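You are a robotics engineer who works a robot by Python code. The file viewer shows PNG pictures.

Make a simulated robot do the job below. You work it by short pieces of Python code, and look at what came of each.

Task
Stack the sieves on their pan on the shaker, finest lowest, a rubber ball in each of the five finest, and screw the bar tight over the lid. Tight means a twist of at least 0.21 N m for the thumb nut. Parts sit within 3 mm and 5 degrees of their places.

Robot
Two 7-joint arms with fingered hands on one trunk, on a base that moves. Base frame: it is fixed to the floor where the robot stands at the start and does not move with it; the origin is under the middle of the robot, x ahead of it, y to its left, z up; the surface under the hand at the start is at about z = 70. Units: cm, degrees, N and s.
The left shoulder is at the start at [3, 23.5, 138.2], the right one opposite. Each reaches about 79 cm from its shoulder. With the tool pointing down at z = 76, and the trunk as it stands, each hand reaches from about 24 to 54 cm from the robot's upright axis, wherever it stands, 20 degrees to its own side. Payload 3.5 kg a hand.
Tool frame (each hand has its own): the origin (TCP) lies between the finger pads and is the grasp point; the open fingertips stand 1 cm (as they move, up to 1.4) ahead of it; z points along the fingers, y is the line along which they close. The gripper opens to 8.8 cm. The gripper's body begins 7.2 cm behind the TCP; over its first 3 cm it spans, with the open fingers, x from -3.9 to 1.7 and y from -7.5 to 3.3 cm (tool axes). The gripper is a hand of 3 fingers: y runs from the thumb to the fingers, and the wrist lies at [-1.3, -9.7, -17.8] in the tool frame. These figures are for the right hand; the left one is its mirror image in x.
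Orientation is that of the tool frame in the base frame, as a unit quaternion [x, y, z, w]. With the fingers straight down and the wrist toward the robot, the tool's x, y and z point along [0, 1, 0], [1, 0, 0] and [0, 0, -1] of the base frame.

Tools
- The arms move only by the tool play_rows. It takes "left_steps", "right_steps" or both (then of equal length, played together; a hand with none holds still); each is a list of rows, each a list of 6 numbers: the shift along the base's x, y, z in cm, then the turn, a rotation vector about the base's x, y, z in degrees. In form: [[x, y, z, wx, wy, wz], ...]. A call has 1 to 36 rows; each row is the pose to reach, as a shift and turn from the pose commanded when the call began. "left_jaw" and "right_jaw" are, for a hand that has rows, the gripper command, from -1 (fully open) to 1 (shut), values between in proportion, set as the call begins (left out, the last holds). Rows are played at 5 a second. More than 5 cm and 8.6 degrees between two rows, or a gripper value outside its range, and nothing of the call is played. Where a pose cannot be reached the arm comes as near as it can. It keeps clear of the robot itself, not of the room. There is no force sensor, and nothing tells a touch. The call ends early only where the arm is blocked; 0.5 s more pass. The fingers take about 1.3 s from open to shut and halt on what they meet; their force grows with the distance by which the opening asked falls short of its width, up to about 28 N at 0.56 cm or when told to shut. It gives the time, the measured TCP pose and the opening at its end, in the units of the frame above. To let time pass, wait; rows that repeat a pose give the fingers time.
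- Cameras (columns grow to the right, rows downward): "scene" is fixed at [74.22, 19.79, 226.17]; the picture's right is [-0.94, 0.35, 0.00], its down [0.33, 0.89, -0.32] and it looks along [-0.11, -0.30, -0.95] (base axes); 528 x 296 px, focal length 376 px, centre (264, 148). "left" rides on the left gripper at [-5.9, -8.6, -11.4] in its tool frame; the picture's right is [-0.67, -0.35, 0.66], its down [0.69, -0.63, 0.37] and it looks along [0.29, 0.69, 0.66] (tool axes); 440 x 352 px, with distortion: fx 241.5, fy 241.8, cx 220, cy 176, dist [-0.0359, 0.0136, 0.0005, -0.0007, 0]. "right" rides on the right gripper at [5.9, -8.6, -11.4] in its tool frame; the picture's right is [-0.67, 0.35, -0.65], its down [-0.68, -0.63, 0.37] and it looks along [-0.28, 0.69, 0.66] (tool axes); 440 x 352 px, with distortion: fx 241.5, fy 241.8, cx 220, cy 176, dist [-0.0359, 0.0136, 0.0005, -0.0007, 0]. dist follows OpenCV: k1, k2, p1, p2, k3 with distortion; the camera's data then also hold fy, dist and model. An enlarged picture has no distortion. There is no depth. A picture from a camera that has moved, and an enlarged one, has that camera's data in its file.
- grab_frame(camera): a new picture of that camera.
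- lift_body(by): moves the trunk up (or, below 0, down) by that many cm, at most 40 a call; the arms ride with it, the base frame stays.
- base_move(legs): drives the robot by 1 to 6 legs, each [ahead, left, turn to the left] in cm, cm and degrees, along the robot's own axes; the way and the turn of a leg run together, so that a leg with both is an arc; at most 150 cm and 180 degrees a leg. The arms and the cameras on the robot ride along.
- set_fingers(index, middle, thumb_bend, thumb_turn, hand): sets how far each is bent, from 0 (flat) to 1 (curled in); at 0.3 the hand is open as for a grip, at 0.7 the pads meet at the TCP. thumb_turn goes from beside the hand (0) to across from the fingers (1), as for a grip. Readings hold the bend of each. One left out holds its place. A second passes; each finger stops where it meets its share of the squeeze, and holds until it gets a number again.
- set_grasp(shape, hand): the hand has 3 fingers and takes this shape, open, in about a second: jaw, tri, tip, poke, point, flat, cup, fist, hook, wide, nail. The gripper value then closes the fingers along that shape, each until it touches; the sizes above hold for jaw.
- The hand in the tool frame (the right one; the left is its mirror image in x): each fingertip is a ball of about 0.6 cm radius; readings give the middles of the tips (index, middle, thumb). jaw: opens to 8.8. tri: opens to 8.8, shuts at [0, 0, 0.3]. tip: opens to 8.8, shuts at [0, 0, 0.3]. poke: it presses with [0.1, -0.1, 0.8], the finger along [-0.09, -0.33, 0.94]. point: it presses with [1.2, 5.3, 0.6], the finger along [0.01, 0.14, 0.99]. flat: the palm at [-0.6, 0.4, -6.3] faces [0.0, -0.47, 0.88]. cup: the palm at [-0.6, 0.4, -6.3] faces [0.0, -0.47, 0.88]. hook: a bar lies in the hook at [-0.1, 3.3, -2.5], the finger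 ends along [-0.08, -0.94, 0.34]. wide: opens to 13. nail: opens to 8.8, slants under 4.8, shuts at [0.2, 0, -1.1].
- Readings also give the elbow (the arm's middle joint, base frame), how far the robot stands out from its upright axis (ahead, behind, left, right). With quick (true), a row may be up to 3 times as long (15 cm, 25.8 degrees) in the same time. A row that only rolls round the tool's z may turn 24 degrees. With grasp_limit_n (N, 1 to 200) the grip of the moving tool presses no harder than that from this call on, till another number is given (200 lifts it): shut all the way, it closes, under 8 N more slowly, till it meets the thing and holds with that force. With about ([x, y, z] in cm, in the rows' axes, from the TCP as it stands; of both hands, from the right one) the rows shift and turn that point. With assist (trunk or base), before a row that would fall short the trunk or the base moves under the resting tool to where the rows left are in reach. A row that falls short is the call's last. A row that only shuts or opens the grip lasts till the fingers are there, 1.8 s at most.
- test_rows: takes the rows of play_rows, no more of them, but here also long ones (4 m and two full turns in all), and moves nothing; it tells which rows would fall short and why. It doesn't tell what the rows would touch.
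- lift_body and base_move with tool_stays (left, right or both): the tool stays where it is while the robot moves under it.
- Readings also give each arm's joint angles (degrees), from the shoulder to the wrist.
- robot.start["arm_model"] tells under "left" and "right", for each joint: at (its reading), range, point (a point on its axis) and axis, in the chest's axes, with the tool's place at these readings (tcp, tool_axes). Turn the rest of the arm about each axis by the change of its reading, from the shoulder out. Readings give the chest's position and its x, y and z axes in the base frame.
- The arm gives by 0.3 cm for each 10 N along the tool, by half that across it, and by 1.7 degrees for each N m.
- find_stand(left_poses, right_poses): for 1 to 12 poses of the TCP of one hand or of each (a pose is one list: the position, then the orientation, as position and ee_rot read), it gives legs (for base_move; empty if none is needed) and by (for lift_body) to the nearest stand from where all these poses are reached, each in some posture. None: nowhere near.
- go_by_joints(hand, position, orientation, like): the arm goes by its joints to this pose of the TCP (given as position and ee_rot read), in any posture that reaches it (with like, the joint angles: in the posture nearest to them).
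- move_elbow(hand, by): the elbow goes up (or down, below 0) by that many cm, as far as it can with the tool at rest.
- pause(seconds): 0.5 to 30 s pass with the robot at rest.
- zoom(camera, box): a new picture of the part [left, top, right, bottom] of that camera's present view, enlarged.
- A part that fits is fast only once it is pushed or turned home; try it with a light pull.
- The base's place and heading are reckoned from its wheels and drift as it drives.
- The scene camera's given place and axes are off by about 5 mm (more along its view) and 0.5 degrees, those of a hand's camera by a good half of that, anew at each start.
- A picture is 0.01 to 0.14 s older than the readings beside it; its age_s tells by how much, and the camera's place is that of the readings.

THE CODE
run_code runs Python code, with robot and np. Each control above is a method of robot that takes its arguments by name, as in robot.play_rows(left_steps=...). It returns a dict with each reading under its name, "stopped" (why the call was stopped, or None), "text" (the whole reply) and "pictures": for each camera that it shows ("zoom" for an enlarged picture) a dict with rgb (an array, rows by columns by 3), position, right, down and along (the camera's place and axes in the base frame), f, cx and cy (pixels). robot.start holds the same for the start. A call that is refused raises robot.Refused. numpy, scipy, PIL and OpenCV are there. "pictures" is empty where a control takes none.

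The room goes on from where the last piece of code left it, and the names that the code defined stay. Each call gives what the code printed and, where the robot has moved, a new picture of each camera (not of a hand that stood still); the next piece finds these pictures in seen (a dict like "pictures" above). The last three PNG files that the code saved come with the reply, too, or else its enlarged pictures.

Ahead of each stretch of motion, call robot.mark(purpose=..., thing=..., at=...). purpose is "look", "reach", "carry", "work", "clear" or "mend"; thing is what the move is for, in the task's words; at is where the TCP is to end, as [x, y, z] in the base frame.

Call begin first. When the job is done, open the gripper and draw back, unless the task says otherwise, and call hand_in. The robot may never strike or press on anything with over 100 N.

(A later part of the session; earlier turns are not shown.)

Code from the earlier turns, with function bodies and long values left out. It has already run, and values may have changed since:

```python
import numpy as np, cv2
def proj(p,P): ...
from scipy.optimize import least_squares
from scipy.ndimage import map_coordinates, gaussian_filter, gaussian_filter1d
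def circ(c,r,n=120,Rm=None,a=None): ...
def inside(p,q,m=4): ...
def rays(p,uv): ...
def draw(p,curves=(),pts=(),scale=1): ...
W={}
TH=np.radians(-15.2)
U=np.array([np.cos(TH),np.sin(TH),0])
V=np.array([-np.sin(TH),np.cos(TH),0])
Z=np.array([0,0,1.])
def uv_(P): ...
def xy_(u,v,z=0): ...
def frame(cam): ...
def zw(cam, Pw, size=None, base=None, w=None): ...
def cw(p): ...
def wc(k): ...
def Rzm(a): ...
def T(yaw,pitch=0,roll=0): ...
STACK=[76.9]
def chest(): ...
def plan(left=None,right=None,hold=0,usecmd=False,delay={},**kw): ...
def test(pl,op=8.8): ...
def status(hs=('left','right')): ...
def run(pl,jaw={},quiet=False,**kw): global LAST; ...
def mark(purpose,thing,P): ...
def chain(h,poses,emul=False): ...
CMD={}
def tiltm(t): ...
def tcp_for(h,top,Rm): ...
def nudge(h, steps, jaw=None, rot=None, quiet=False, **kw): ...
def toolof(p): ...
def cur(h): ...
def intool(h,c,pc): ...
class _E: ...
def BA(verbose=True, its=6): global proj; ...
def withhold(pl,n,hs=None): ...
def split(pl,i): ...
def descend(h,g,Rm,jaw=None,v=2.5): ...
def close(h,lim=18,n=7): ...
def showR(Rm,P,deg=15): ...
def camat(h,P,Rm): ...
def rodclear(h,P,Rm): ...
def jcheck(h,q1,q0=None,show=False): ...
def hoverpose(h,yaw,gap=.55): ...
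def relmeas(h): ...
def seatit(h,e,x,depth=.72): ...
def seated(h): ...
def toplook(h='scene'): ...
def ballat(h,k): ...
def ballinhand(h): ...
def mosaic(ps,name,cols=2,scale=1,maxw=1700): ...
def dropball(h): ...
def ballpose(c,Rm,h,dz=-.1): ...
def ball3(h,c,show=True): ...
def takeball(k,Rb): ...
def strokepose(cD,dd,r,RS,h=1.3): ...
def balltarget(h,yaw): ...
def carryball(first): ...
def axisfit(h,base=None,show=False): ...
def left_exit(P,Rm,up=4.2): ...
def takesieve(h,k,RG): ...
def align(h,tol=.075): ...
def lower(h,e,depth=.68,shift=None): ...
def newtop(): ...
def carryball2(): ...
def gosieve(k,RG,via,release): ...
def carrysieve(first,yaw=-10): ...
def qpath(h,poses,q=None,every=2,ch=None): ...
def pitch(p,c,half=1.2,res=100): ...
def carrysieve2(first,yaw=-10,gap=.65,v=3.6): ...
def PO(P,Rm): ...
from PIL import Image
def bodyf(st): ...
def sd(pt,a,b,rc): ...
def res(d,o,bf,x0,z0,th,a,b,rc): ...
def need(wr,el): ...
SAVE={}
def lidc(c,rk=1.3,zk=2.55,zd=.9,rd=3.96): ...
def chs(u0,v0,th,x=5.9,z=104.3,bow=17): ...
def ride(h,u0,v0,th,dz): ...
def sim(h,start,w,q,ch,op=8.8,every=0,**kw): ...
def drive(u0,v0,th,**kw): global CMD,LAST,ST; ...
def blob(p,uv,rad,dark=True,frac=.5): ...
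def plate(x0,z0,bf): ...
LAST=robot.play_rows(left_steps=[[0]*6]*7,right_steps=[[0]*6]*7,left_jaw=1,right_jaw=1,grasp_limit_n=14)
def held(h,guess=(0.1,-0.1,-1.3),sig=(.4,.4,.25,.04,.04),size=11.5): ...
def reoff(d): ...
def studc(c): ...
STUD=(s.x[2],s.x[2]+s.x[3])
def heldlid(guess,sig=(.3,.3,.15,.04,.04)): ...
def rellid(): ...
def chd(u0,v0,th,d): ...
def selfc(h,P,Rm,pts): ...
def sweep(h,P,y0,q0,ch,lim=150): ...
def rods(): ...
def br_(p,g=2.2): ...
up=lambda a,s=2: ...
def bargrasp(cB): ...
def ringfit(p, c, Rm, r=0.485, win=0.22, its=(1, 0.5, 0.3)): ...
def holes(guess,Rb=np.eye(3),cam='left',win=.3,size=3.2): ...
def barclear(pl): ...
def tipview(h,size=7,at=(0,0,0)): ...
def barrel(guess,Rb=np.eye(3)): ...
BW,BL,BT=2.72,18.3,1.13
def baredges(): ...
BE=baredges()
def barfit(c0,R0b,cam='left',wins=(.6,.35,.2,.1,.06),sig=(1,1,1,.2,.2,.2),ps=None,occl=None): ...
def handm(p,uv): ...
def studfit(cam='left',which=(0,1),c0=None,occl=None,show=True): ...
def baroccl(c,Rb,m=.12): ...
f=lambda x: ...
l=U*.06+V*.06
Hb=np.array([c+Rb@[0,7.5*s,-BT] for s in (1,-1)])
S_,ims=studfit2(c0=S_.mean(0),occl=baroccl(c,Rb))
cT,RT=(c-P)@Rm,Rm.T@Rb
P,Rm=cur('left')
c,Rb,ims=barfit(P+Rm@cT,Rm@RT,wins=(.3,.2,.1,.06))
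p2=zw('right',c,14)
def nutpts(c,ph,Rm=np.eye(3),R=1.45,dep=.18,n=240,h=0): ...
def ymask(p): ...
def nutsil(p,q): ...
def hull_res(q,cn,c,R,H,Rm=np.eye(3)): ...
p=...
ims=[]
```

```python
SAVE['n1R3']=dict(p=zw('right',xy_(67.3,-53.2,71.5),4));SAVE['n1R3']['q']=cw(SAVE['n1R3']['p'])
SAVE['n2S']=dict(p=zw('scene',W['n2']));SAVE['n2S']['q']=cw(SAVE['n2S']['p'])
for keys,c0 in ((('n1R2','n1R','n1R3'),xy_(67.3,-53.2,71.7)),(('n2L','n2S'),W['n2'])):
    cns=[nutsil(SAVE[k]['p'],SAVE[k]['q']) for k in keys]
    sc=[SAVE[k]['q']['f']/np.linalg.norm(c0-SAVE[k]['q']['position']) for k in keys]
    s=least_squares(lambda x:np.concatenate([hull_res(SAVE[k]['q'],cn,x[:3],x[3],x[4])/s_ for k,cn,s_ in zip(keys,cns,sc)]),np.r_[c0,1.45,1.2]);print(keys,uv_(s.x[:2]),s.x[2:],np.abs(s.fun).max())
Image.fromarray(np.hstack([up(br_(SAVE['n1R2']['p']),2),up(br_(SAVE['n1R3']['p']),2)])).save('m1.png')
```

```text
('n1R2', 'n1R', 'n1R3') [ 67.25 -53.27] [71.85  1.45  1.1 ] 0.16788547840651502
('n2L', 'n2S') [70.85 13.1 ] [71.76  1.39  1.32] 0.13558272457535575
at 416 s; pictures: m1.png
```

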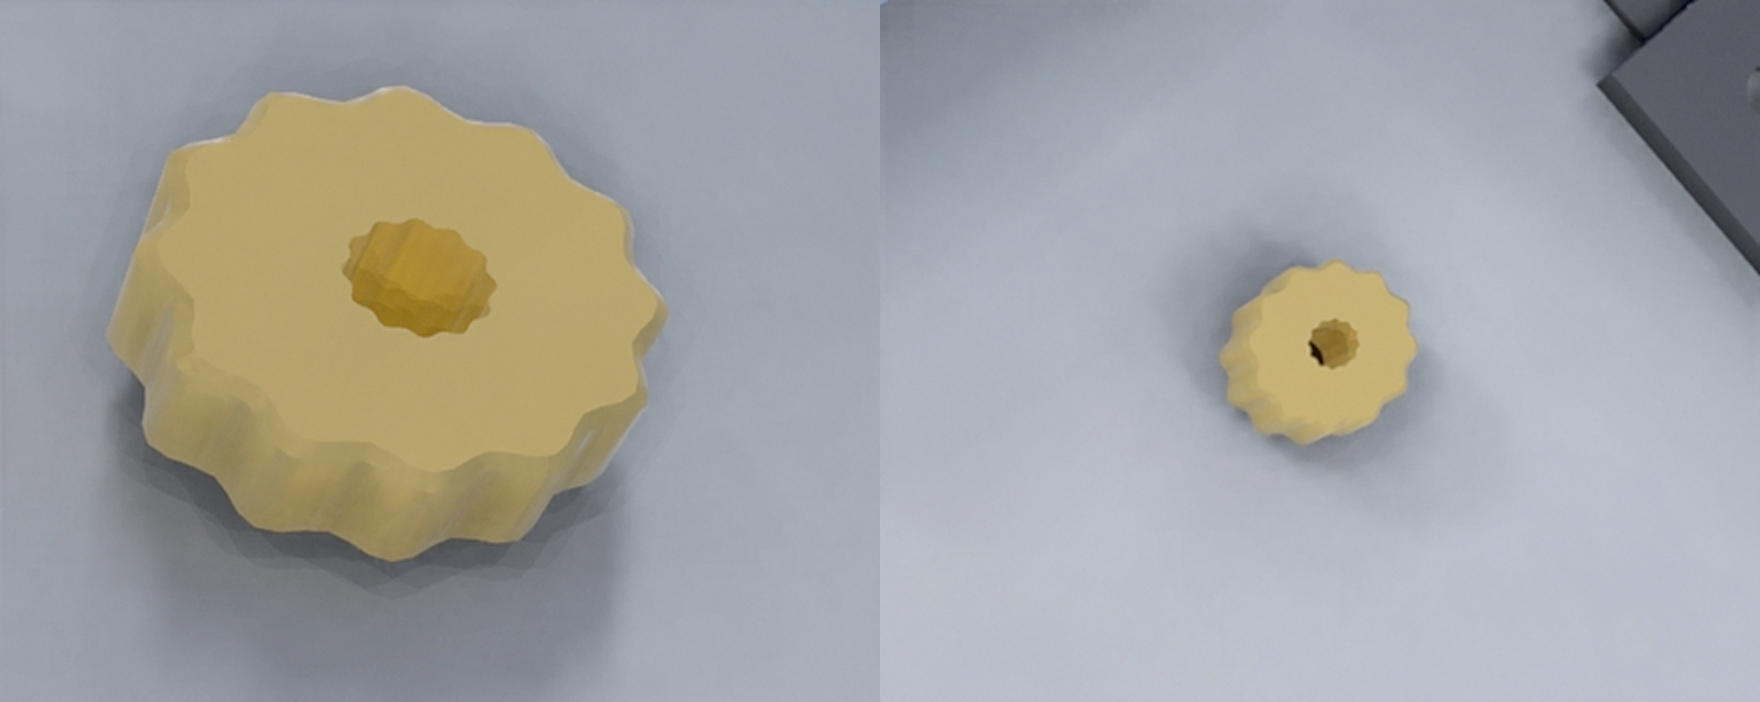

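```python
NUT={'right':xy_(67.27,-53.25,71.98),'left':xy_(70.88,13.12,71.98)};RN={'right':T(8),'left':T(10)}
P,Rm=cur('left')
wL=[(P+Z*4.6,Rm),(xy_(70,-19,116),T(0)),(xy_(70,3,95),T(8)),(NUT['left']+Z*6,RN['left']),(NUT['left']+Z*2.6,RN['left'])]
wR=[(xy_(66,-55,106),T(8)),(xy_(68,-54.5,90),T(8)),(NUT['right']+Z*6,RN['right']),(NUT['right']+Z*2.6,RN['right'])]
pl=withhold(plan(left=wL,right=wR,v=4.2,vend=.6,rnd=2.5,v0=.7),2);ok=test(pl,op=4.6);qpath('left',pl[0]['left'],every=4);qpath('right',pl[0]['right'],every=4);
```

```text
left ik err 0.03 {'rod': (2.4, 'mid', 'L'), 'low': (6.2, 'palm'), 'stack': (6.4, 'palm')} q [  87.  105. -106.  113.   51.  -32.   83.] elbow [ 40.  20. 110.]
right ik err 0.03 {'rod': (10.3, 'ind', 'R'), 'low': (6.2, 'palm'), 'stack': (14.4, 'cam')} q [ 60.  76. -64. 136.  54. -81. 101.] elbow [ 48. -82.  99.]
rows 23 arms apart 12.2 ('cam', 'fing')
['every row is in reach']
0 [ 71. -32. 111.] 1 [ 143.   52.  -81.  103.  126. -104.  118.] 0.0
4 [ 71. -30. 116.] 1 [ 146.   55.  -80.   98.  133. -109.  113.] 0.0
8 [ 70. -15. 113.] 1 [ 139.   80.  -78.  114.  132. -110.  102.] 0.0
12 [ 70.  -4. 101.] 6 [120. 103. -80. 129. 112. -91.  88.] 0.0
16 [70.  7. 89.] 9 [103. 114. -93. 127.  85. -60.  73.] 0.0
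20 [71. 13. 77.] 10 [  90.  107. -105.  115.   59.  -35.   76.] 0.0
max step [5. 6. 4. 6. 8. 8. 5.] margin [24. 33. 41. 14. 29. 52. 54.]
0 [ 57. -53. 111.] 10 [ 126.   96.  -49.  136.  150. -115.  103.] 0.01
4 [ 60. -54. 109.] 9 [ 120.   96.  -50.  135.  142. -111.   99.] 0.0
8 [ 66. -55. 103.] 8 [105.  95. -53. 133. 122. -98.  90.] 0.0
12 [ 68. -55.  93.] 8 [ 90.  92. -58. 140.  96. -85.  93.] 0.0
16 [ 68. -54.  82.] 8 [ 70.  83. -59. 141.  72. -84.  99.] 0.0
20 [ 67. -53.  76.] 8 [ 62.  77. -64. 138.  57. -82. 101.] 0.03
max step [9. 3. 4. 2. 7. 4. 3.] margin [44. 51. 83.  3. 14. 49. 69.]
at 416 s; pictures: scene
```

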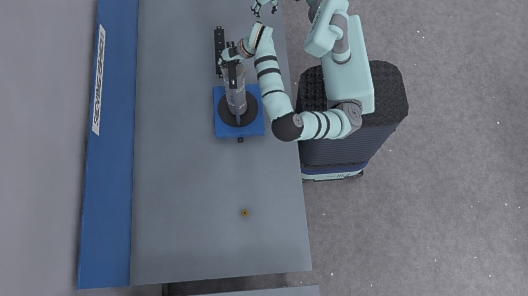

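```python
RN['right']=T(32)
wR=[(xy_(66,-55,106),T(18)),(xy_(68.5,-54.5,90),T(30)),(NUT['right']+Z*6,RN['right']),(NUT['right']+Z*2.6,RN['right'])]
pl=withhold(plan(left=wL,right=wR,v=4.2,vend=.6,rnd=2.5,v0=.7),2);ok=test(pl,op=4.6);qpath('right',pl[0]['right'],every=0);assert ok
a,b=split(pl,9)
mark('reach','thumb nuts (left hand lets go of the bar first)',NUT['left']-Z*.4);run(pl,jaw={'left':-.03,'right':-.03},grasp_limit_n=200)
def nutfit(cam,c0,Rm=np.eye(3),size=4.5,free=False,R=1.45,H=1.1,sz=.03):
    base=frame(cam);p=zw(cam,c0-Z*.5,size if cam!='scene' else None,base);q=cw(p);cn=nutsil(p,q);sc=q['f']/np.linalg.norm(c0-q['position'])
    if free: f=lambda x:np.r_[hull_res(q,cn,c0+x[:3],x[3],x[4],Rm)/sc/.02,x[2]/sz];x0=[0,0,0,R,H]
    else: f=lambda x:np.r_[hull_res(q,cn,c0+x[:3],R,H,Rm)/sc/.02,x[2]/sz];x0=[0,0,0]
    s=least_squares(f,x0,loss='soft_l1');x=s.x;c=c0+x[:3]
    if free: R,H=x[3:]
    qq=dict(q);qq['rgb']=br_(p);return c,x,draw(qq,[circ(c,R,120,Rm),circ(c-Rm[:,2]*H,R,120,Rm),circ(c,.42,60,Rm)],np.zeros((0,2)),scale=1.9),(p,q)
ims=[];PRE={}
for h in ('left','right'):
    c,x,im,pq=nutfit(h,NUT[h]-Z*.08,free=True);print(h,x);ims.append(im);PRE[h]=pq
mosaic(ims,'m1.png')
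p=zw('scene',np.r_[W['seat'][:2],111.7],20);q=cw(p);q['rgb']=br_(p)
Image.fromarray(draw(q,[np.vstack([np.r_[W['seat'][:2],111.7]+E@Rzm(TH).T for E in BE])],np.zeros((0,2)),scale=2.5)).save('m2.png')
```

```text
left ik err 0.03 {'rod': (2.4, 'mid', 'L'), 'low': (6.2, 'palm'), 'stack': (6.4, 'palm')} q [  87.  105. -106.  113.   51.  -32.   83.] elbow [ 40.  20. 110.]
right ik err 0.03 {'rod': (8.9, 'fing', 'R'), 'low': (6.2, 'palm'), 'stack': (14.5, 'palm')} q [ 60.  82. -64. 132.  58. -54.  64.] elbow [ 46. -84. 101.]
rows 23 arms apart 12.2 ('cam', 'fing')
['every row is in reach']
max step [5. 2. 2. 2. 7. 6. 6.] margin [44. 49. 83.  8. 14. 49. 69.]
left uvz [70.7  13.23 74.47] yaw 9.6 w 4.46 err [-0.14  0.16 -0.11] rot err [ 0.21 -0.06 -0.45] elbow [ 39.  20. 110.] q [  82.  105. -101.  114.   51.  -32.   82.]
right uvz [ 67.25 -53.08  74.57] yaw 32.1 w 4.49 err [ 0.03  0.17 -0.01] rot err [0.09 0.01 0.12] elbow [ 46. -84. 101.] q [ 59.  82. -63. 133.  58. -55.  64.]
left [-0.2   0.18 -0.    1.47  1.07]
right [ 0.08  0.04 -0.    1.4   1.35]
at 422 s; pictures: scene, right, left, m1.png, m2.png
```

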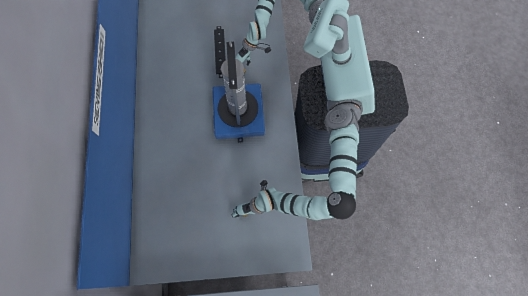

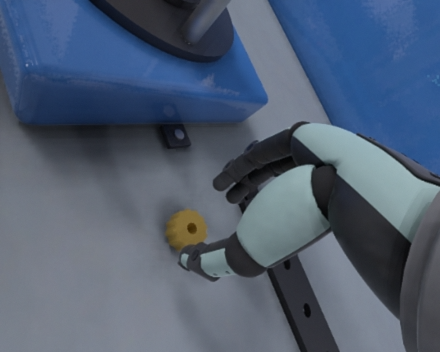

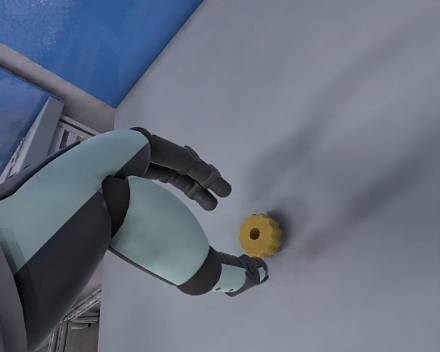

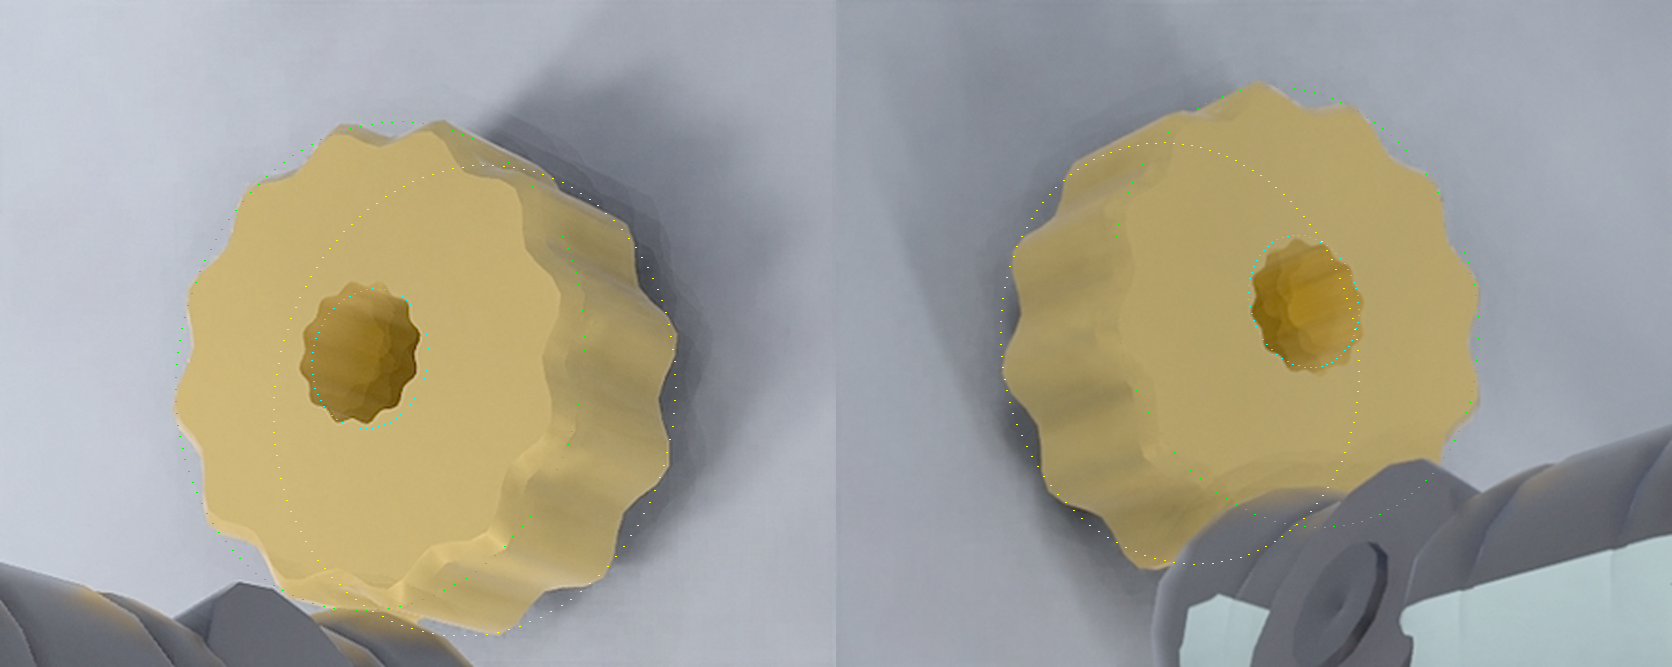

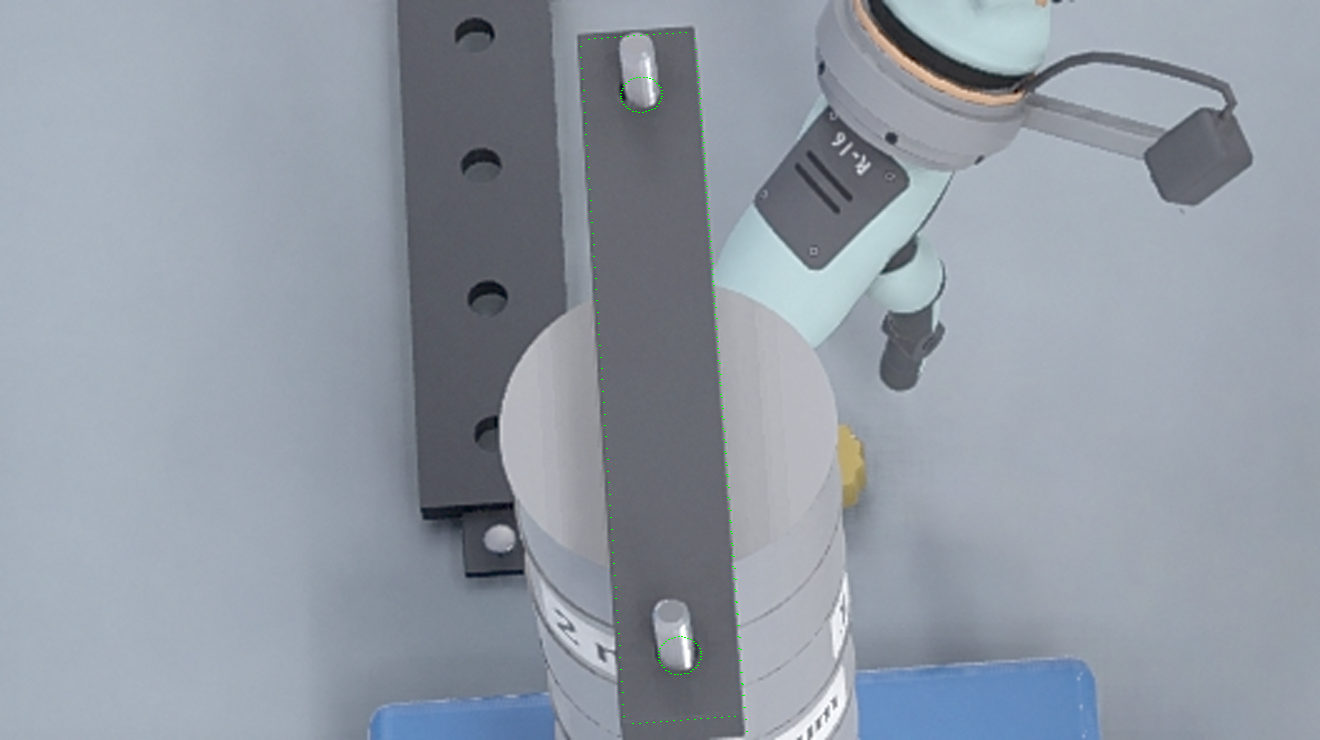

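```python
NP=dict(R=1.48,dep=.17,H=1.15,ch=.1,rh=.43)
def nutsd(q,uv,c,Rm,ph,R,dep,H,ch):
    d=rays(q,uv)@Rm;o=(q['position']-c)@Rm;out=[]
    for z,dr in [(0,-ch)]+[(z,0) for z in np.linspace(-ch,-H,14)]:
        t=(z-o[2])/d[:,2];xy=o[:2]+d[:,:2]*t[:,None];a=np.arctan2(xy[:,1],xy[:,0]);w=np.abs(((a-ph)/(2*np.pi/12)+.5)%1-.5)*2
        out.append(np.hypot(*xy.T)-(R+dr-dep*(.35*w+.65*(.5-.5*np.cos(np.pi*w)))))
    return np.min(out,0)
def nutfit2(cam,c0,Rm=np.eye(3),free=(),sig=(.5,.5,.3,.001,.001),pq=None,size=4.6,hole=True,verbose=True):
    if pq is None:
        p=zw(cam,c0-Z*.5,size if cam!='scene' else None);q=cw(p)
    else: p,q=pq
    cn=nutsil(p,q)[::2];cn=cn[inside(q,cn,3)];sc=q['f']/np.linalg.norm(c0-q['position']);free=list(free)
    def un(x):
        d=dict(NP);d.update(zip(free,x[6:]));return c0+x[:3],tiltm(x[3:5])@Rm,x[5],d
    def f(x,cn=cn):
        c,Rn,ph,d=un(x);return nutsd(q,cn,c,Rn,ph,d['R'],d['dep'],d['H'],d['ch'])
    best=None
    hv=cv2.convexHull(cn.astype(np.float32))[:,0]
    for ph in np.radians([0,10,20]):
        x=np.r_[0,0,0,0,0,ph,[NP[k] for k in free]]
        for fs_,pts in ((.15,hv),(.06,cn),(.02,cn)):
            rob=lambda r:np.sign(r)*np.sqrt(np.log1p((r/fs_)**2))*np.where(r<0,.7,1)
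            s=least_squares(lambda x:np.r_[rob(f(x,pts)),x[:5]/np.array(sig)*2,(x[6:]-[NP[k] for k in free])/.2],x,x_scale=[.1]*3+[.03]*3+[.05]*len(free),max_nfev=20);x=s.x
        sc_=np.exp(-(f(x)/.02)**2).sum()
        if best is None or sc_>best[0]: best=(sc_,x.copy(),s)
    sc_,x,s=best;c,Rn,ph,d=un(x);r=f(x);sd=np.sqrt(np.diag(np.linalg.inv(s.jac.T@s.jac+1e-6*np.eye(len(x)))))
    if verbose: print(cam,'nut d',x[:3],'tilt',np.degrees(x[3:5]),'ph %.1f'%np.degrees(ph),dict(zip(free,x[6:].round(3))),'n',int((np.abs(r)<.025).sum()),len(r),'sd',sd[:3])
    qq=dict(q);qq['rgb']=br_(p)
    im=draw(qq,[nutpts(c,ph,Rn,d['R']-d['ch'],d['dep']),nutpts(c,ph,Rn,d['R'],d['dep'],h=d['H']),circ(c,d['rh'],60,Rn)],cn[np.abs(r)<.025],scale=1.9)
    return c,Rn,ph,im
ims=[]
for k,c0 in (('n2L',NUT['left']),('n1R',NUT['right']),('n1R2',NUT['right']),('n1R3',NUT['right'])):
    r=nutfit2(k,c0,free=('R','dep','H'),sig=(.5,.5,.005,.001,.001),pq=(SAVE[k]['p'],SAVE[k]['q']))
for h in ('left','right'):
    r=nutfit2(h,NUT[h],free=('R','dep','H'),sig=(.5,.5,.005,.001,.001),pq=PRE[h]);ims.append(r[3])
mosaic(ims,'m1.png')
```

```text
n2L nut d [-0.12 -0.11 -0.  ] tilt [ 0. -0.] ph -0.4 {'R': np.float64(1.447), 'dep': np.float64(0.139), 'H': np.float64(1.194)} n 128 152 sd [0.01 0.   0.  ]
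n1R nut d [-0.08 -0.06  0.  ] tilt [ 0. -0.] ph 0.5 {'R': np.float64(1.468), 'dep': np.float64(0.143), 'H': np.float64(1.196)} n 218 227 sd [0. 0. 0.]
n1R2 nut d [-0.06 -0.02  0.  ] tilt [ 0. -0.] ph 0.3 {'R': np.float64(1.466), 'dep': np.float64(0.145), 'H': np.float64(1.228)} n 340 406 sd [0. 0. 0.]
n1R3 nut d [0.03 0.02 0.  ] tilt [ 0. -0.] ph 0.7 {'R': np.float64(1.449), 'dep': np.float64(0.134), 'H': np.float64(1.128)} n 114 133 sd [0.01 0.   0.  ]
left nut d [-0.18  0.19  0.  ] tilt [ 0. -0.] ph -0.0 {'R': np.float64(1.476), 'dep': np.float64(0.148), 'H': np.float64(1.212)} n 343 452 sd [0. 0. 0.]
right nut d [0.02 0.01 0.  ] tilt [-0. -0.] ph 30.6 {'R': np.float64(1.478), 'dep': np.float64(0.147), 'H': np.float64(1.214)} n 293 367 sd [0. 0. 0.]
at 422 s; pictures: m1.png
```

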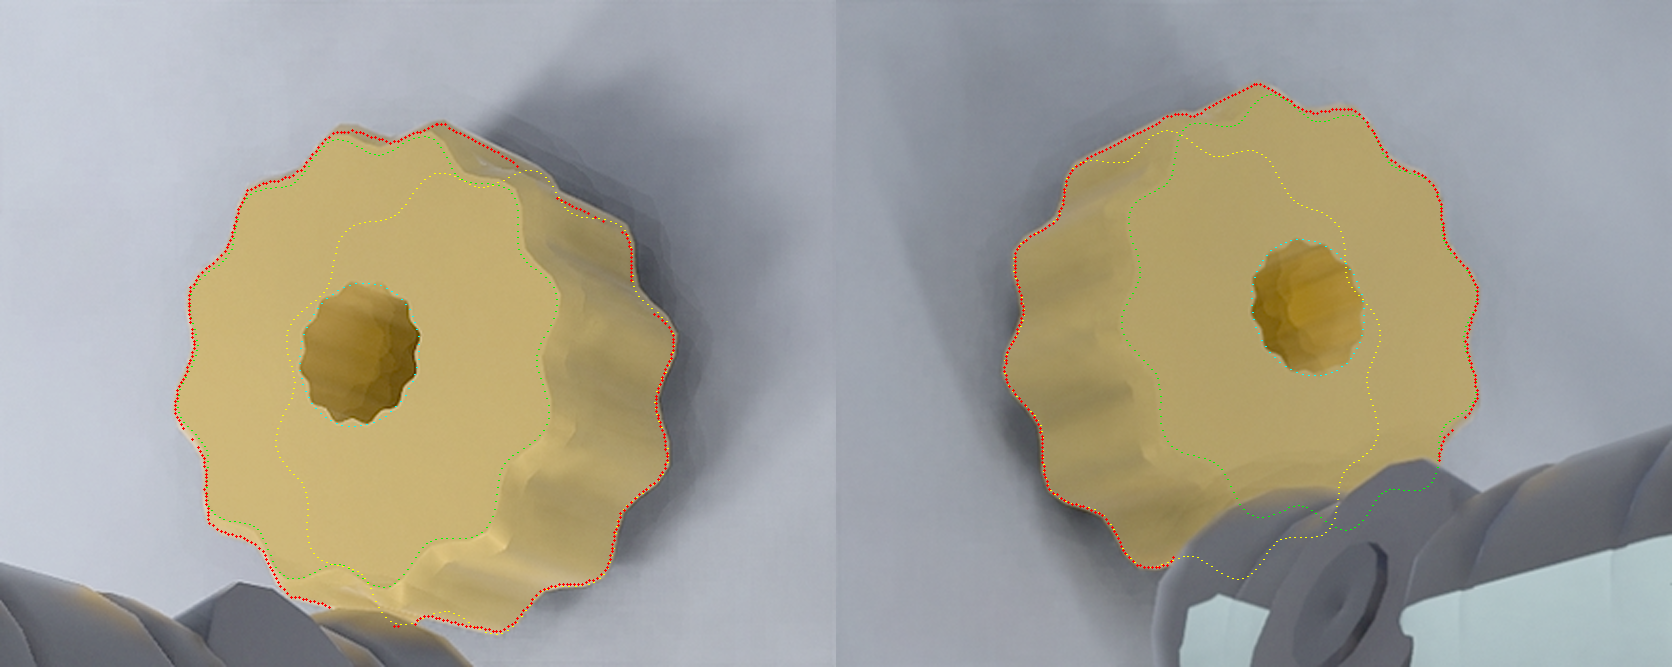

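```python
NP.update(R=1.477,dep=.147,H=1.21)
tg={}
for h,sx in (('left',.15),('right',-.15)):
    c,Rn,ph,im=nutfit2(h,NUT[h],sig=(.5,.5,.03,.001,.001),pq=PRE[h]);NUT[h]=c;tg[h]=c-RN[h]@[sx,-.08,-.45]
mark('reach','thumb nuts',tg['left'])
run(plan(left=[(tg['left'],RN['left'])],right=[(tg['right'],RN['right'])],v=1.4,vend=.3))
ims=[]
for h in ('left','right'):
    P,Rm=cur(h);c,Rn,ph,im=nutfit2(h,NUT[h],sig=(.5,.5,.2,.001,.001));print(h,(c-P)@Rm,LAST[h+'_fingertips']);ims.append(im)
mosaic(ims,'m1.png')
```

```text
left nut d [-0.17  0.19 -0.01] tilt [0. 0.] ph 30.0 {} n 344 452 sd [0.01 0.   0.01]
right nut d [0.01 0.02 0.01] tilt [-0. -0.] ph 0.5 {} n 293 367 sd [0.01 0.   0.01]
left uvz [70.75 13.05 71.65] yaw 10.0 w 4.46 err [-0.03 -0.07  0.13] rot err [0.11 0.16 0.05] elbow [ 41.  19. 109.] q [  82.  101. -105.  111.   41.  -31.   92.]
right uvz [ 67.15 -53.11  71.59] yaw 32.1 w 4.49 err [-0.13 -0.01  0.05] rot err [0.08 0.   0.07] elbow [ 47. -83.  99.] q [ 55.  78. -64. 130.  52. -53.  64.]
left nut d [-0.12 -0.11  0.1 ] tilt [ 0. -0.] ph -0.1 {} n 418 465 sd [0.01 0.   0.01]
left [ 0.11 -0.16 -0.42] [[-0.49, 2.89, 0.48], [0.89, 2.89, 0.24], [-0.03, -2.99, 0.26]]
right nut d [-0.14 -0.02  0.16] tilt [ 0. -0.] ph 30.5 {} n 320 407 sd [0.01 0.   0.01]
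right [-0.15 -0.1  -0.56] [[0.48, 2.84, 0.24], [-0.87, 2.92, 0.33], [-0.02, -2.9, 0.17]]
at 423 s; pictures: scene, right, left, m1.png
```

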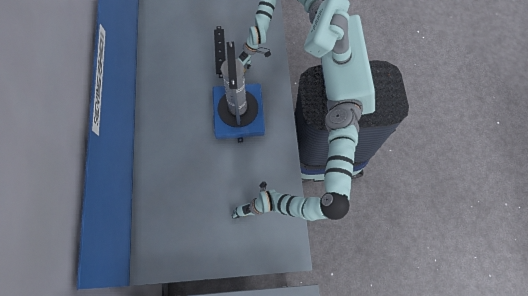

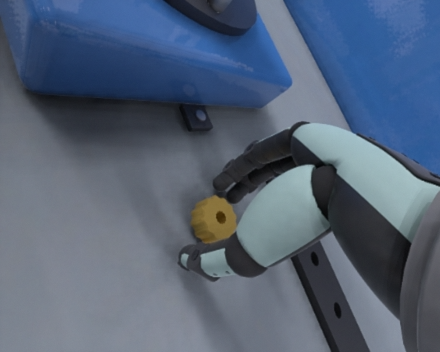

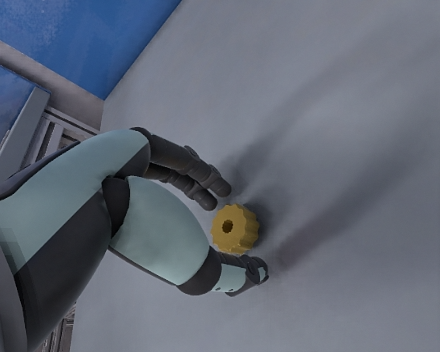

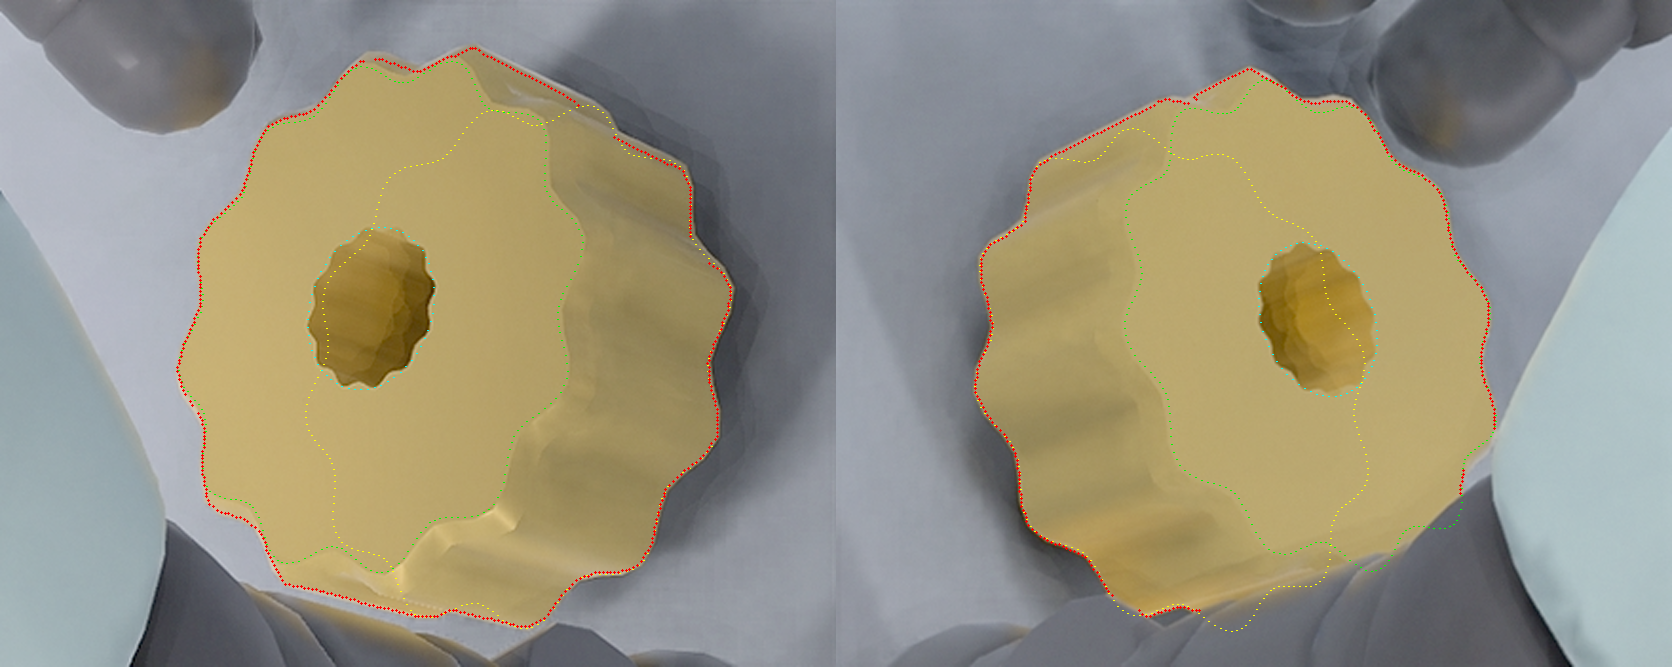

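```python
gN=1-2*2.05/8.8
LAST=robot.play_rows(left_steps=[[0]*6]*4,right_steps=[[0]*6]*4,left_jaw=gN,right_jaw=gN)
ims=[];NT={}
def nutheld(h,guess,Rg=None,sig=(.3,.3,.25,.04,.04)):
    P,Rm=cur(h);c,Rn,ph,im=nutfit2(h,P+Rm@guess,np.eye(3),sig=sig);NT[h]=((c-P)@Rm,Rm.T@Rn);print(h,'in tool',NT[h][0],LAST[h+'_fingertips'],LAST[h+'_width']);return c,Rn,ph,im
for h in ('left','right'):
    P,Rm=cur(h);ims.append(nutheld(h,(NUT[h]-P)@Rm)[3])
mosaic(ims,'m1.png')
```

```text
left nut d [ 0.23 -0.06  0.04] tilt [0.03 0.61] ph 31.3 {} n 252 433 sd [0.02 0.01 0.02]
left in tool [ 0.25 -0.   -0.41] [[-0.53, 1.59, 0.36], [0.88, 1.76, 0.28], [-0.01, -1.7, 0.21]] 2.25
right nut d [-0.17 -0.14  0.12] tilt [0.5  0.13] ph 4.3 {} n 235 365 sd [0.02 0.01 0.03]
right in tool [-0.26 -0.17 -0.51] [[0.49, 1.49, 0.35], [-0.89, 1.72, 0.27], [0.05, -1.81, 0.23]] 2.28
at 426 s; pictures: scene, right, left, m1.png
```

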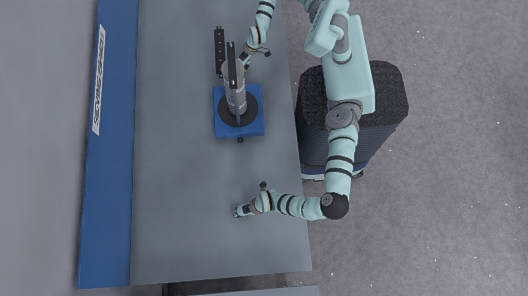

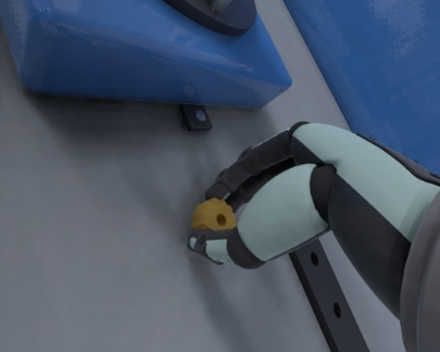

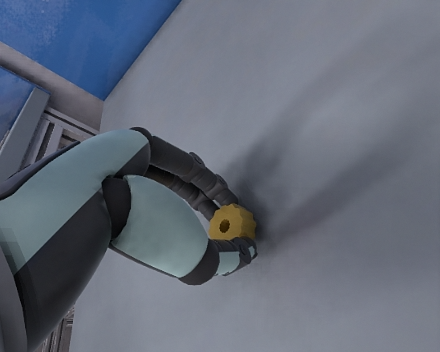

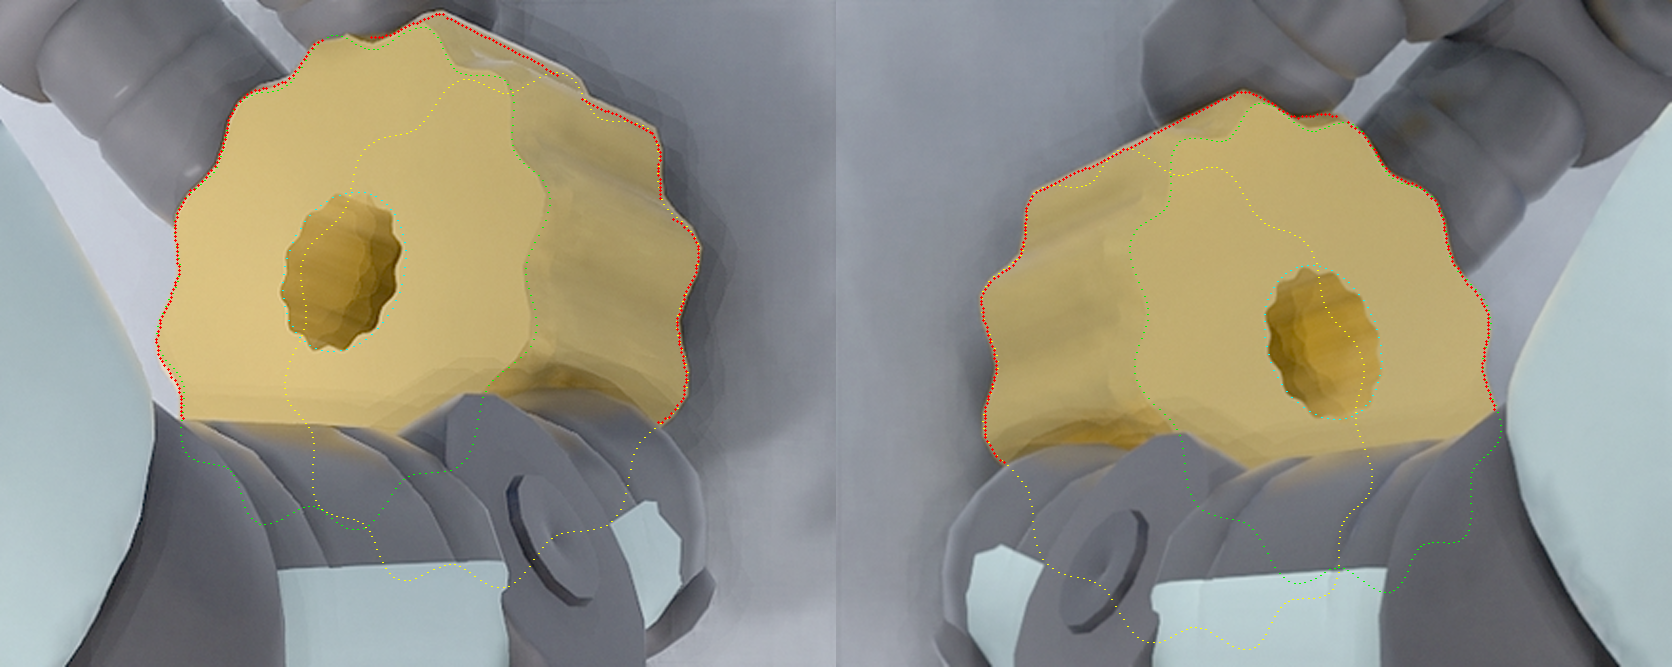

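```python
mark('carry','thumb nuts',np.r_[(W['seat']+V*7.5)[:2],115])
LAST=robot.lift_body(by=25);CMD.clear();print(LAST['stopped']);status();print(LAST['chest position'],LAST['trunk travel left (down, up)'])
ims=[nutheld(h,NT[h][0])[3] for h in ('left','right')];mosaic(ims,'m1.png')
```

```text
None
left uvz [71.08 13.07 96.41] yaw 10.0 w 2.22 err  rot err  elbow [ 37.  18. 129.] q [ 48.  82. -74.  92.  62. -38.  67.]
right uvz [ 67.27 -53.04  96.38] yaw 31.9 w 2.14 err  rot err  elbow [ 41. -80. 121.] q [ 44.  63. -62. 110.  63. -52.  46.]
[10.16, -36.44, 129.99] [-37.5, 8.0]
left nut d [-0.01  0.06 -0.01] tilt [-0.56  0.53] ph 2.3 {} n 246 413 sd [0.02 0.01 0.02]
left in tool [ 0.31 -0.01 -0.41] [[-0.53, 1.59, 0.36], [0.88, 1.76, 0.28], [-0.01, -1.7, 0.21]] 2.22
right nut d [-0.02 -0.05 -0.04] tilt [ 0.35 -0.28] ph 33.8 {} n 223 353 sd [0.03 0.01 0.03]
right in tool [-0.3  -0.2  -0.47] [[0.49, 1.49, 0.35], [-0.98, 1.72, 0.32], [0.13, -1.78, 0.31]] 2.14
at 430 s; pictures: scene, right, left, m1.png
```

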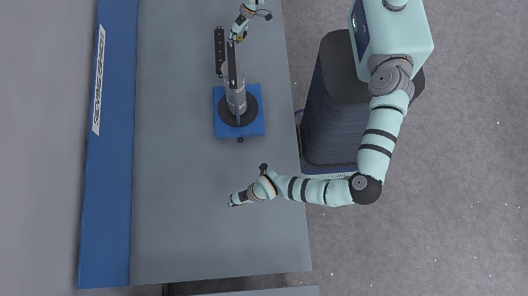

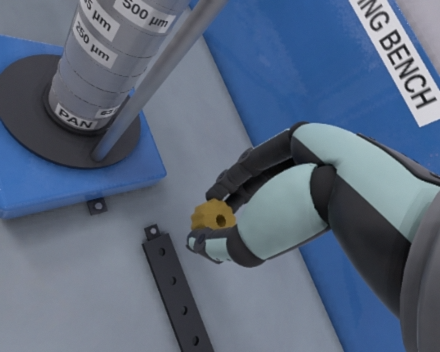

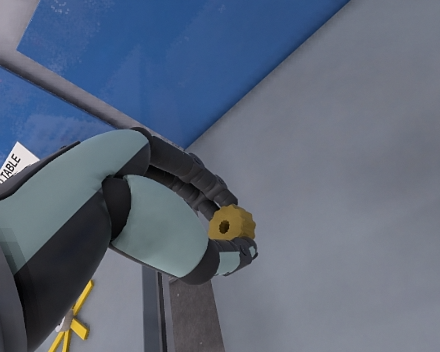

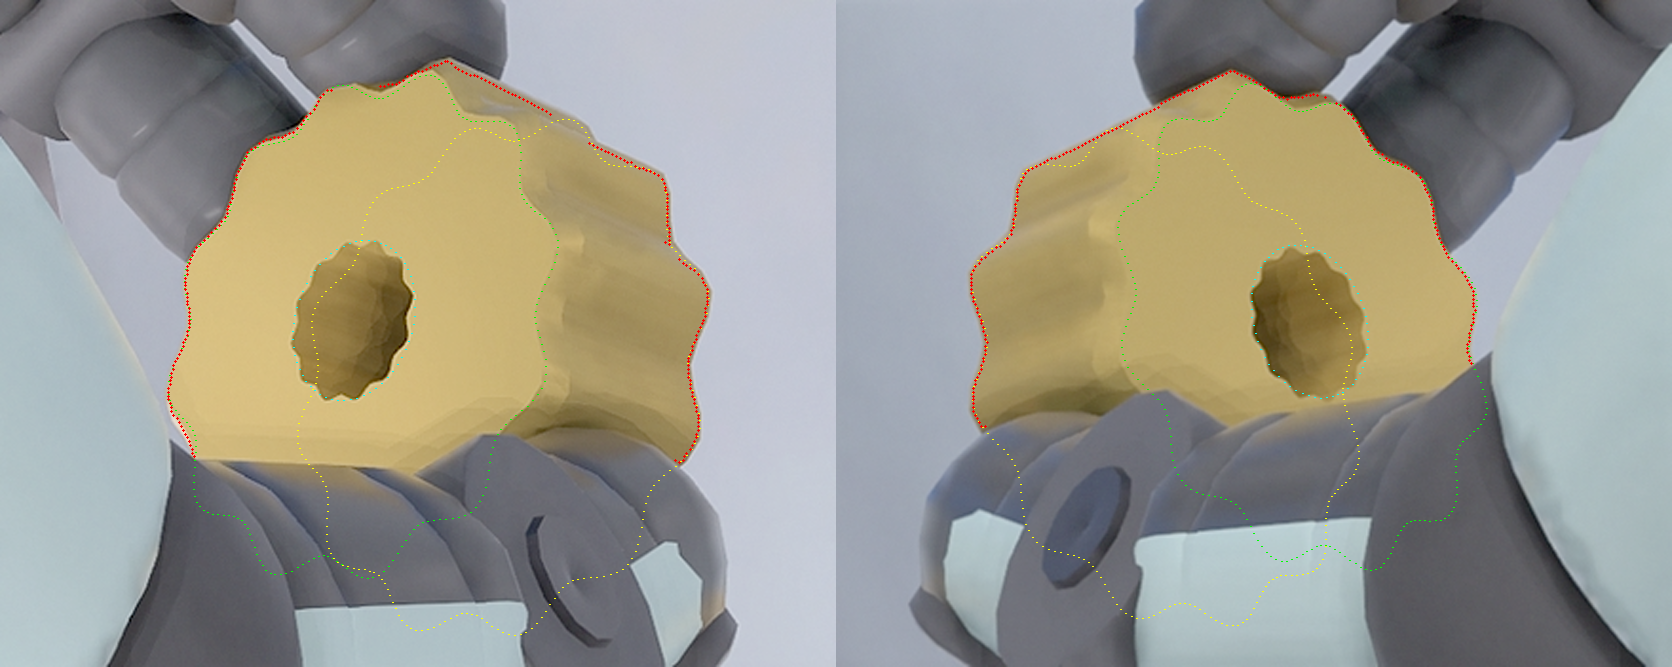

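```python
STACK[0]=111.7
SL=np.r_[(W['seat']+V*7.5)[:2],STUD[1]];SR=np.r_[(W['seat']-V*7.5)[:2],STUD[1]]
def nutpose(h,top,yaw): Rm=T(yaw);return top-Rm@NT[h][0],Rm
hovL,RhL=nutpose('left',SL+Z*(1.6+.8),60)
wL=[(xy_(70,-8,113),T(30)),(hovL+V*5+Z*2,T(55)),(hovL,RhL)]
wR=[(xy_(68.5,-54,108),T(60)),(xy_(69,-54,116),T(80))]
pl=plan(left=wL,right=wR,v=3,vend=.45,rnd=3,v0=.5,acc=.6);ok=test(pl,op=2.8);QL=qpath('left',pl[0]['left'],every=4);QR=qpath('right',pl[0]['right'],every=6)
ch=chest()
print(sweep('left',hovL-Z*2,60,QL[-1],ch));print(sweep('right',SR+Z*.3,80,QR[-1],ch))
print(chain('left',wL+[nutpose('left',SL+Z*.3,y) for y in (70,40,10,-20,-50,-80,-95,-110)]))
print(chain('right',wR+[nutpose('right',SR+Z*3,80)]+[nutpose('right',SR+Z*.3,y) for y in (105,95,60,30,0,-30,-60,-70,-80)]))
```

```text
left ik err 0.02 {'rod': (1.5, 'thumb', 'L'), 'low': (28.5, 'palm'), 'stack': (10.5, 'palm')} q [ 117.   30. -110.   89.  128. -106.  169.] elbow [ 53. -10. 146.]
right ik err 0.03 {'rod': (8.5, 'fing', 'R'), 'low': (28.3, 'palm'), 'stack': (14.3, 'palm')} q [ 67.  69. -56.  94. 138. -80. -23.] elbow [ 45. -79. 131.]
rows 20 arms apart 12.7 ('cam', 'fing')
['every row is in reach']
0 [71. 12. 97.] 11 [ 48.  81. -74.  92.  62. -39.  69.] 0.02
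4 [ 71.   6. 102.] 17 [ 54.  81. -71. 106.  63. -62.  91.] 0.0
8 [ 70.  -3. 109.] 26 [ 67.  74. -70. 116.  78. -94. 117.] 0.0
12 [ 70. -13. 115.] 41 [  86.   57.  -77.  111.  104. -123.  154.] 0.0
16 [ 71. -22. 117.] 57 [ 113.   37. -103.   95.  123. -111.  169.] 0.0
max step [ 9.  6. 11.  5.  8.  9. 11.] margin [53. 53. 37. 27. 36. 37.  3.]
0 [ 67. -53.  97.] 33 [ 44.  63. -62. 109.  64. -51.  44.] 0.02
6 [ 68. -54. 103.] 47 [ 53.  69. -63. 108.  89. -49.  17.] 0.0
12 [ 69. -54. 111.] 68 [ 62.  71. -58. 101. 124. -66. -14.] 0.0
18 [ 69. -54. 116.] 79 [ 67.  69. -56.  95. 137. -79. -22.] 0.01
max step [2. 1. 1. 1. 7. 3. 7.] margin [103.  76.  84.  35.  26.  84. 128.]
[(84, 'ik', [128, 12, -137, 75, 158, -92, 167]), (-108, 'self', [84, 45, -75, 75, 151, -84, -43])]
[(96, 'self', [75, 45, -61, 82, 135, -83, -25]), (-80, 'ik', [128, 13, -134, 77, 153, -92, 167])]
['every row is in reach']
['every row is in reach']
at 430 s; pictures: scene
```

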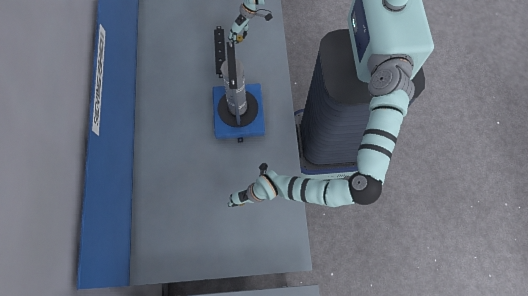

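```python
hovL,RhL=nutpose('left',SL+Z*(1.6+.8),42)
wL=[(xy_(70,-8,113),T(24)),(hovL+V*5+Z*2,T(38)),(hovL,RhL)]
pl=plan(left=wL,right=wR,v=3,vend=.45,rnd=3,v0=.5,acc=.6);ok=test(pl,op=2.8);QL=qpath('left',pl[0]['left'],every=0);assert ok
mark('carry','thumb nut',hovL-Z*1.2);run(pl);print([l for l in LAST['text'].split('\n') if 'allow' in l])
c,Rn,ph,im=nutheld('left',NT['left'][0]);ims=[im]
def studcurves(s): return [circ(s,.3,40),circ(s-Z*.1,.4,50),circ(s-Z*2,.4,50),circ(s-Z*2,.485,50)]
for cam,sz in (('left',6),('right',5),('scene',None)):
    p=zw(cam,SL+Z*.3,sz)
    if p is None: print(cam,'none');continue
    q=cw(p);q['rgb']=br_(p);ims.append(draw(q,studcurves(SL)+[nutpts(c,ph,Rn,NP['R']-.1,NP['dep']),nutpts(c,ph,Rn,NP['R'],NP['dep'],h=1.21)],np.zeros((0,2)),scale=1.9 if cam!='scene' else 1.58))
mosaic(ims,'m1.png',cols=2)
```

```text
left ik err 0.02 {'rod': (1.5, 'thumb', 'L'), 'low': (28.5, 'palm'), 'stack': (10.4, 'palm')} q [  97.   37.  -84.   98.  113. -125.  165.] elbow [ 55.  -3. 138.]
right ik err 0.03 {'rod': (8.5, 'fing', 'R'), 'low': (28.3, 'palm'), 'stack': (14.3, 'palm')} q [ 67.  69. -56.  94. 138. -80. -23.] elbow [ 45. -79. 131.]
rows 20 arms apart 13.1 ('cam', 'fing')
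['every row is in reach']
max step [5. 5. 2. 4. 5. 7. 8.] margin [73. 60. 63. 27. 51. 39.  7.]
left uvz [ 70.6  -24.97 115.86] yaw 42.1 w 2.13 err [0.02 0.01 0.17] rot err [0.13 0.34 0.1 ] elbow [ 54.  -3. 138.] q [  99.   38.  -85.   99.  114. -124.  165.]
right uvz [ 69.02 -54.08 116.29] yaw 80.0 w 2.18 err [-0.   -0.08  0.29] rot err [-0.01 -0.14 -0.04] elbow [ 45. -80. 131.] q [ 67.  69. -54.  95. 138. -81. -20.]
["left joints allow a turn about the tool's z of: [180.0, -40.0]", "right joints allow a turn about the tool's z of: [140.0, -40.0]"]
left nut d [-0.1   0.02 -0.02] tilt [0.38 0.07] ph 3.4 {} n 174 341 sd [0.02 0.02 0.03]
left in tool [ 0.37 -0.09 -0.38] [[-0.53, 1.59, 0.36], [0.88, 1.76, 0.28], [-0.07, -1.82, 0.31]] 2.13
at 435 s; pictures: scene, right, left, m1.png
```

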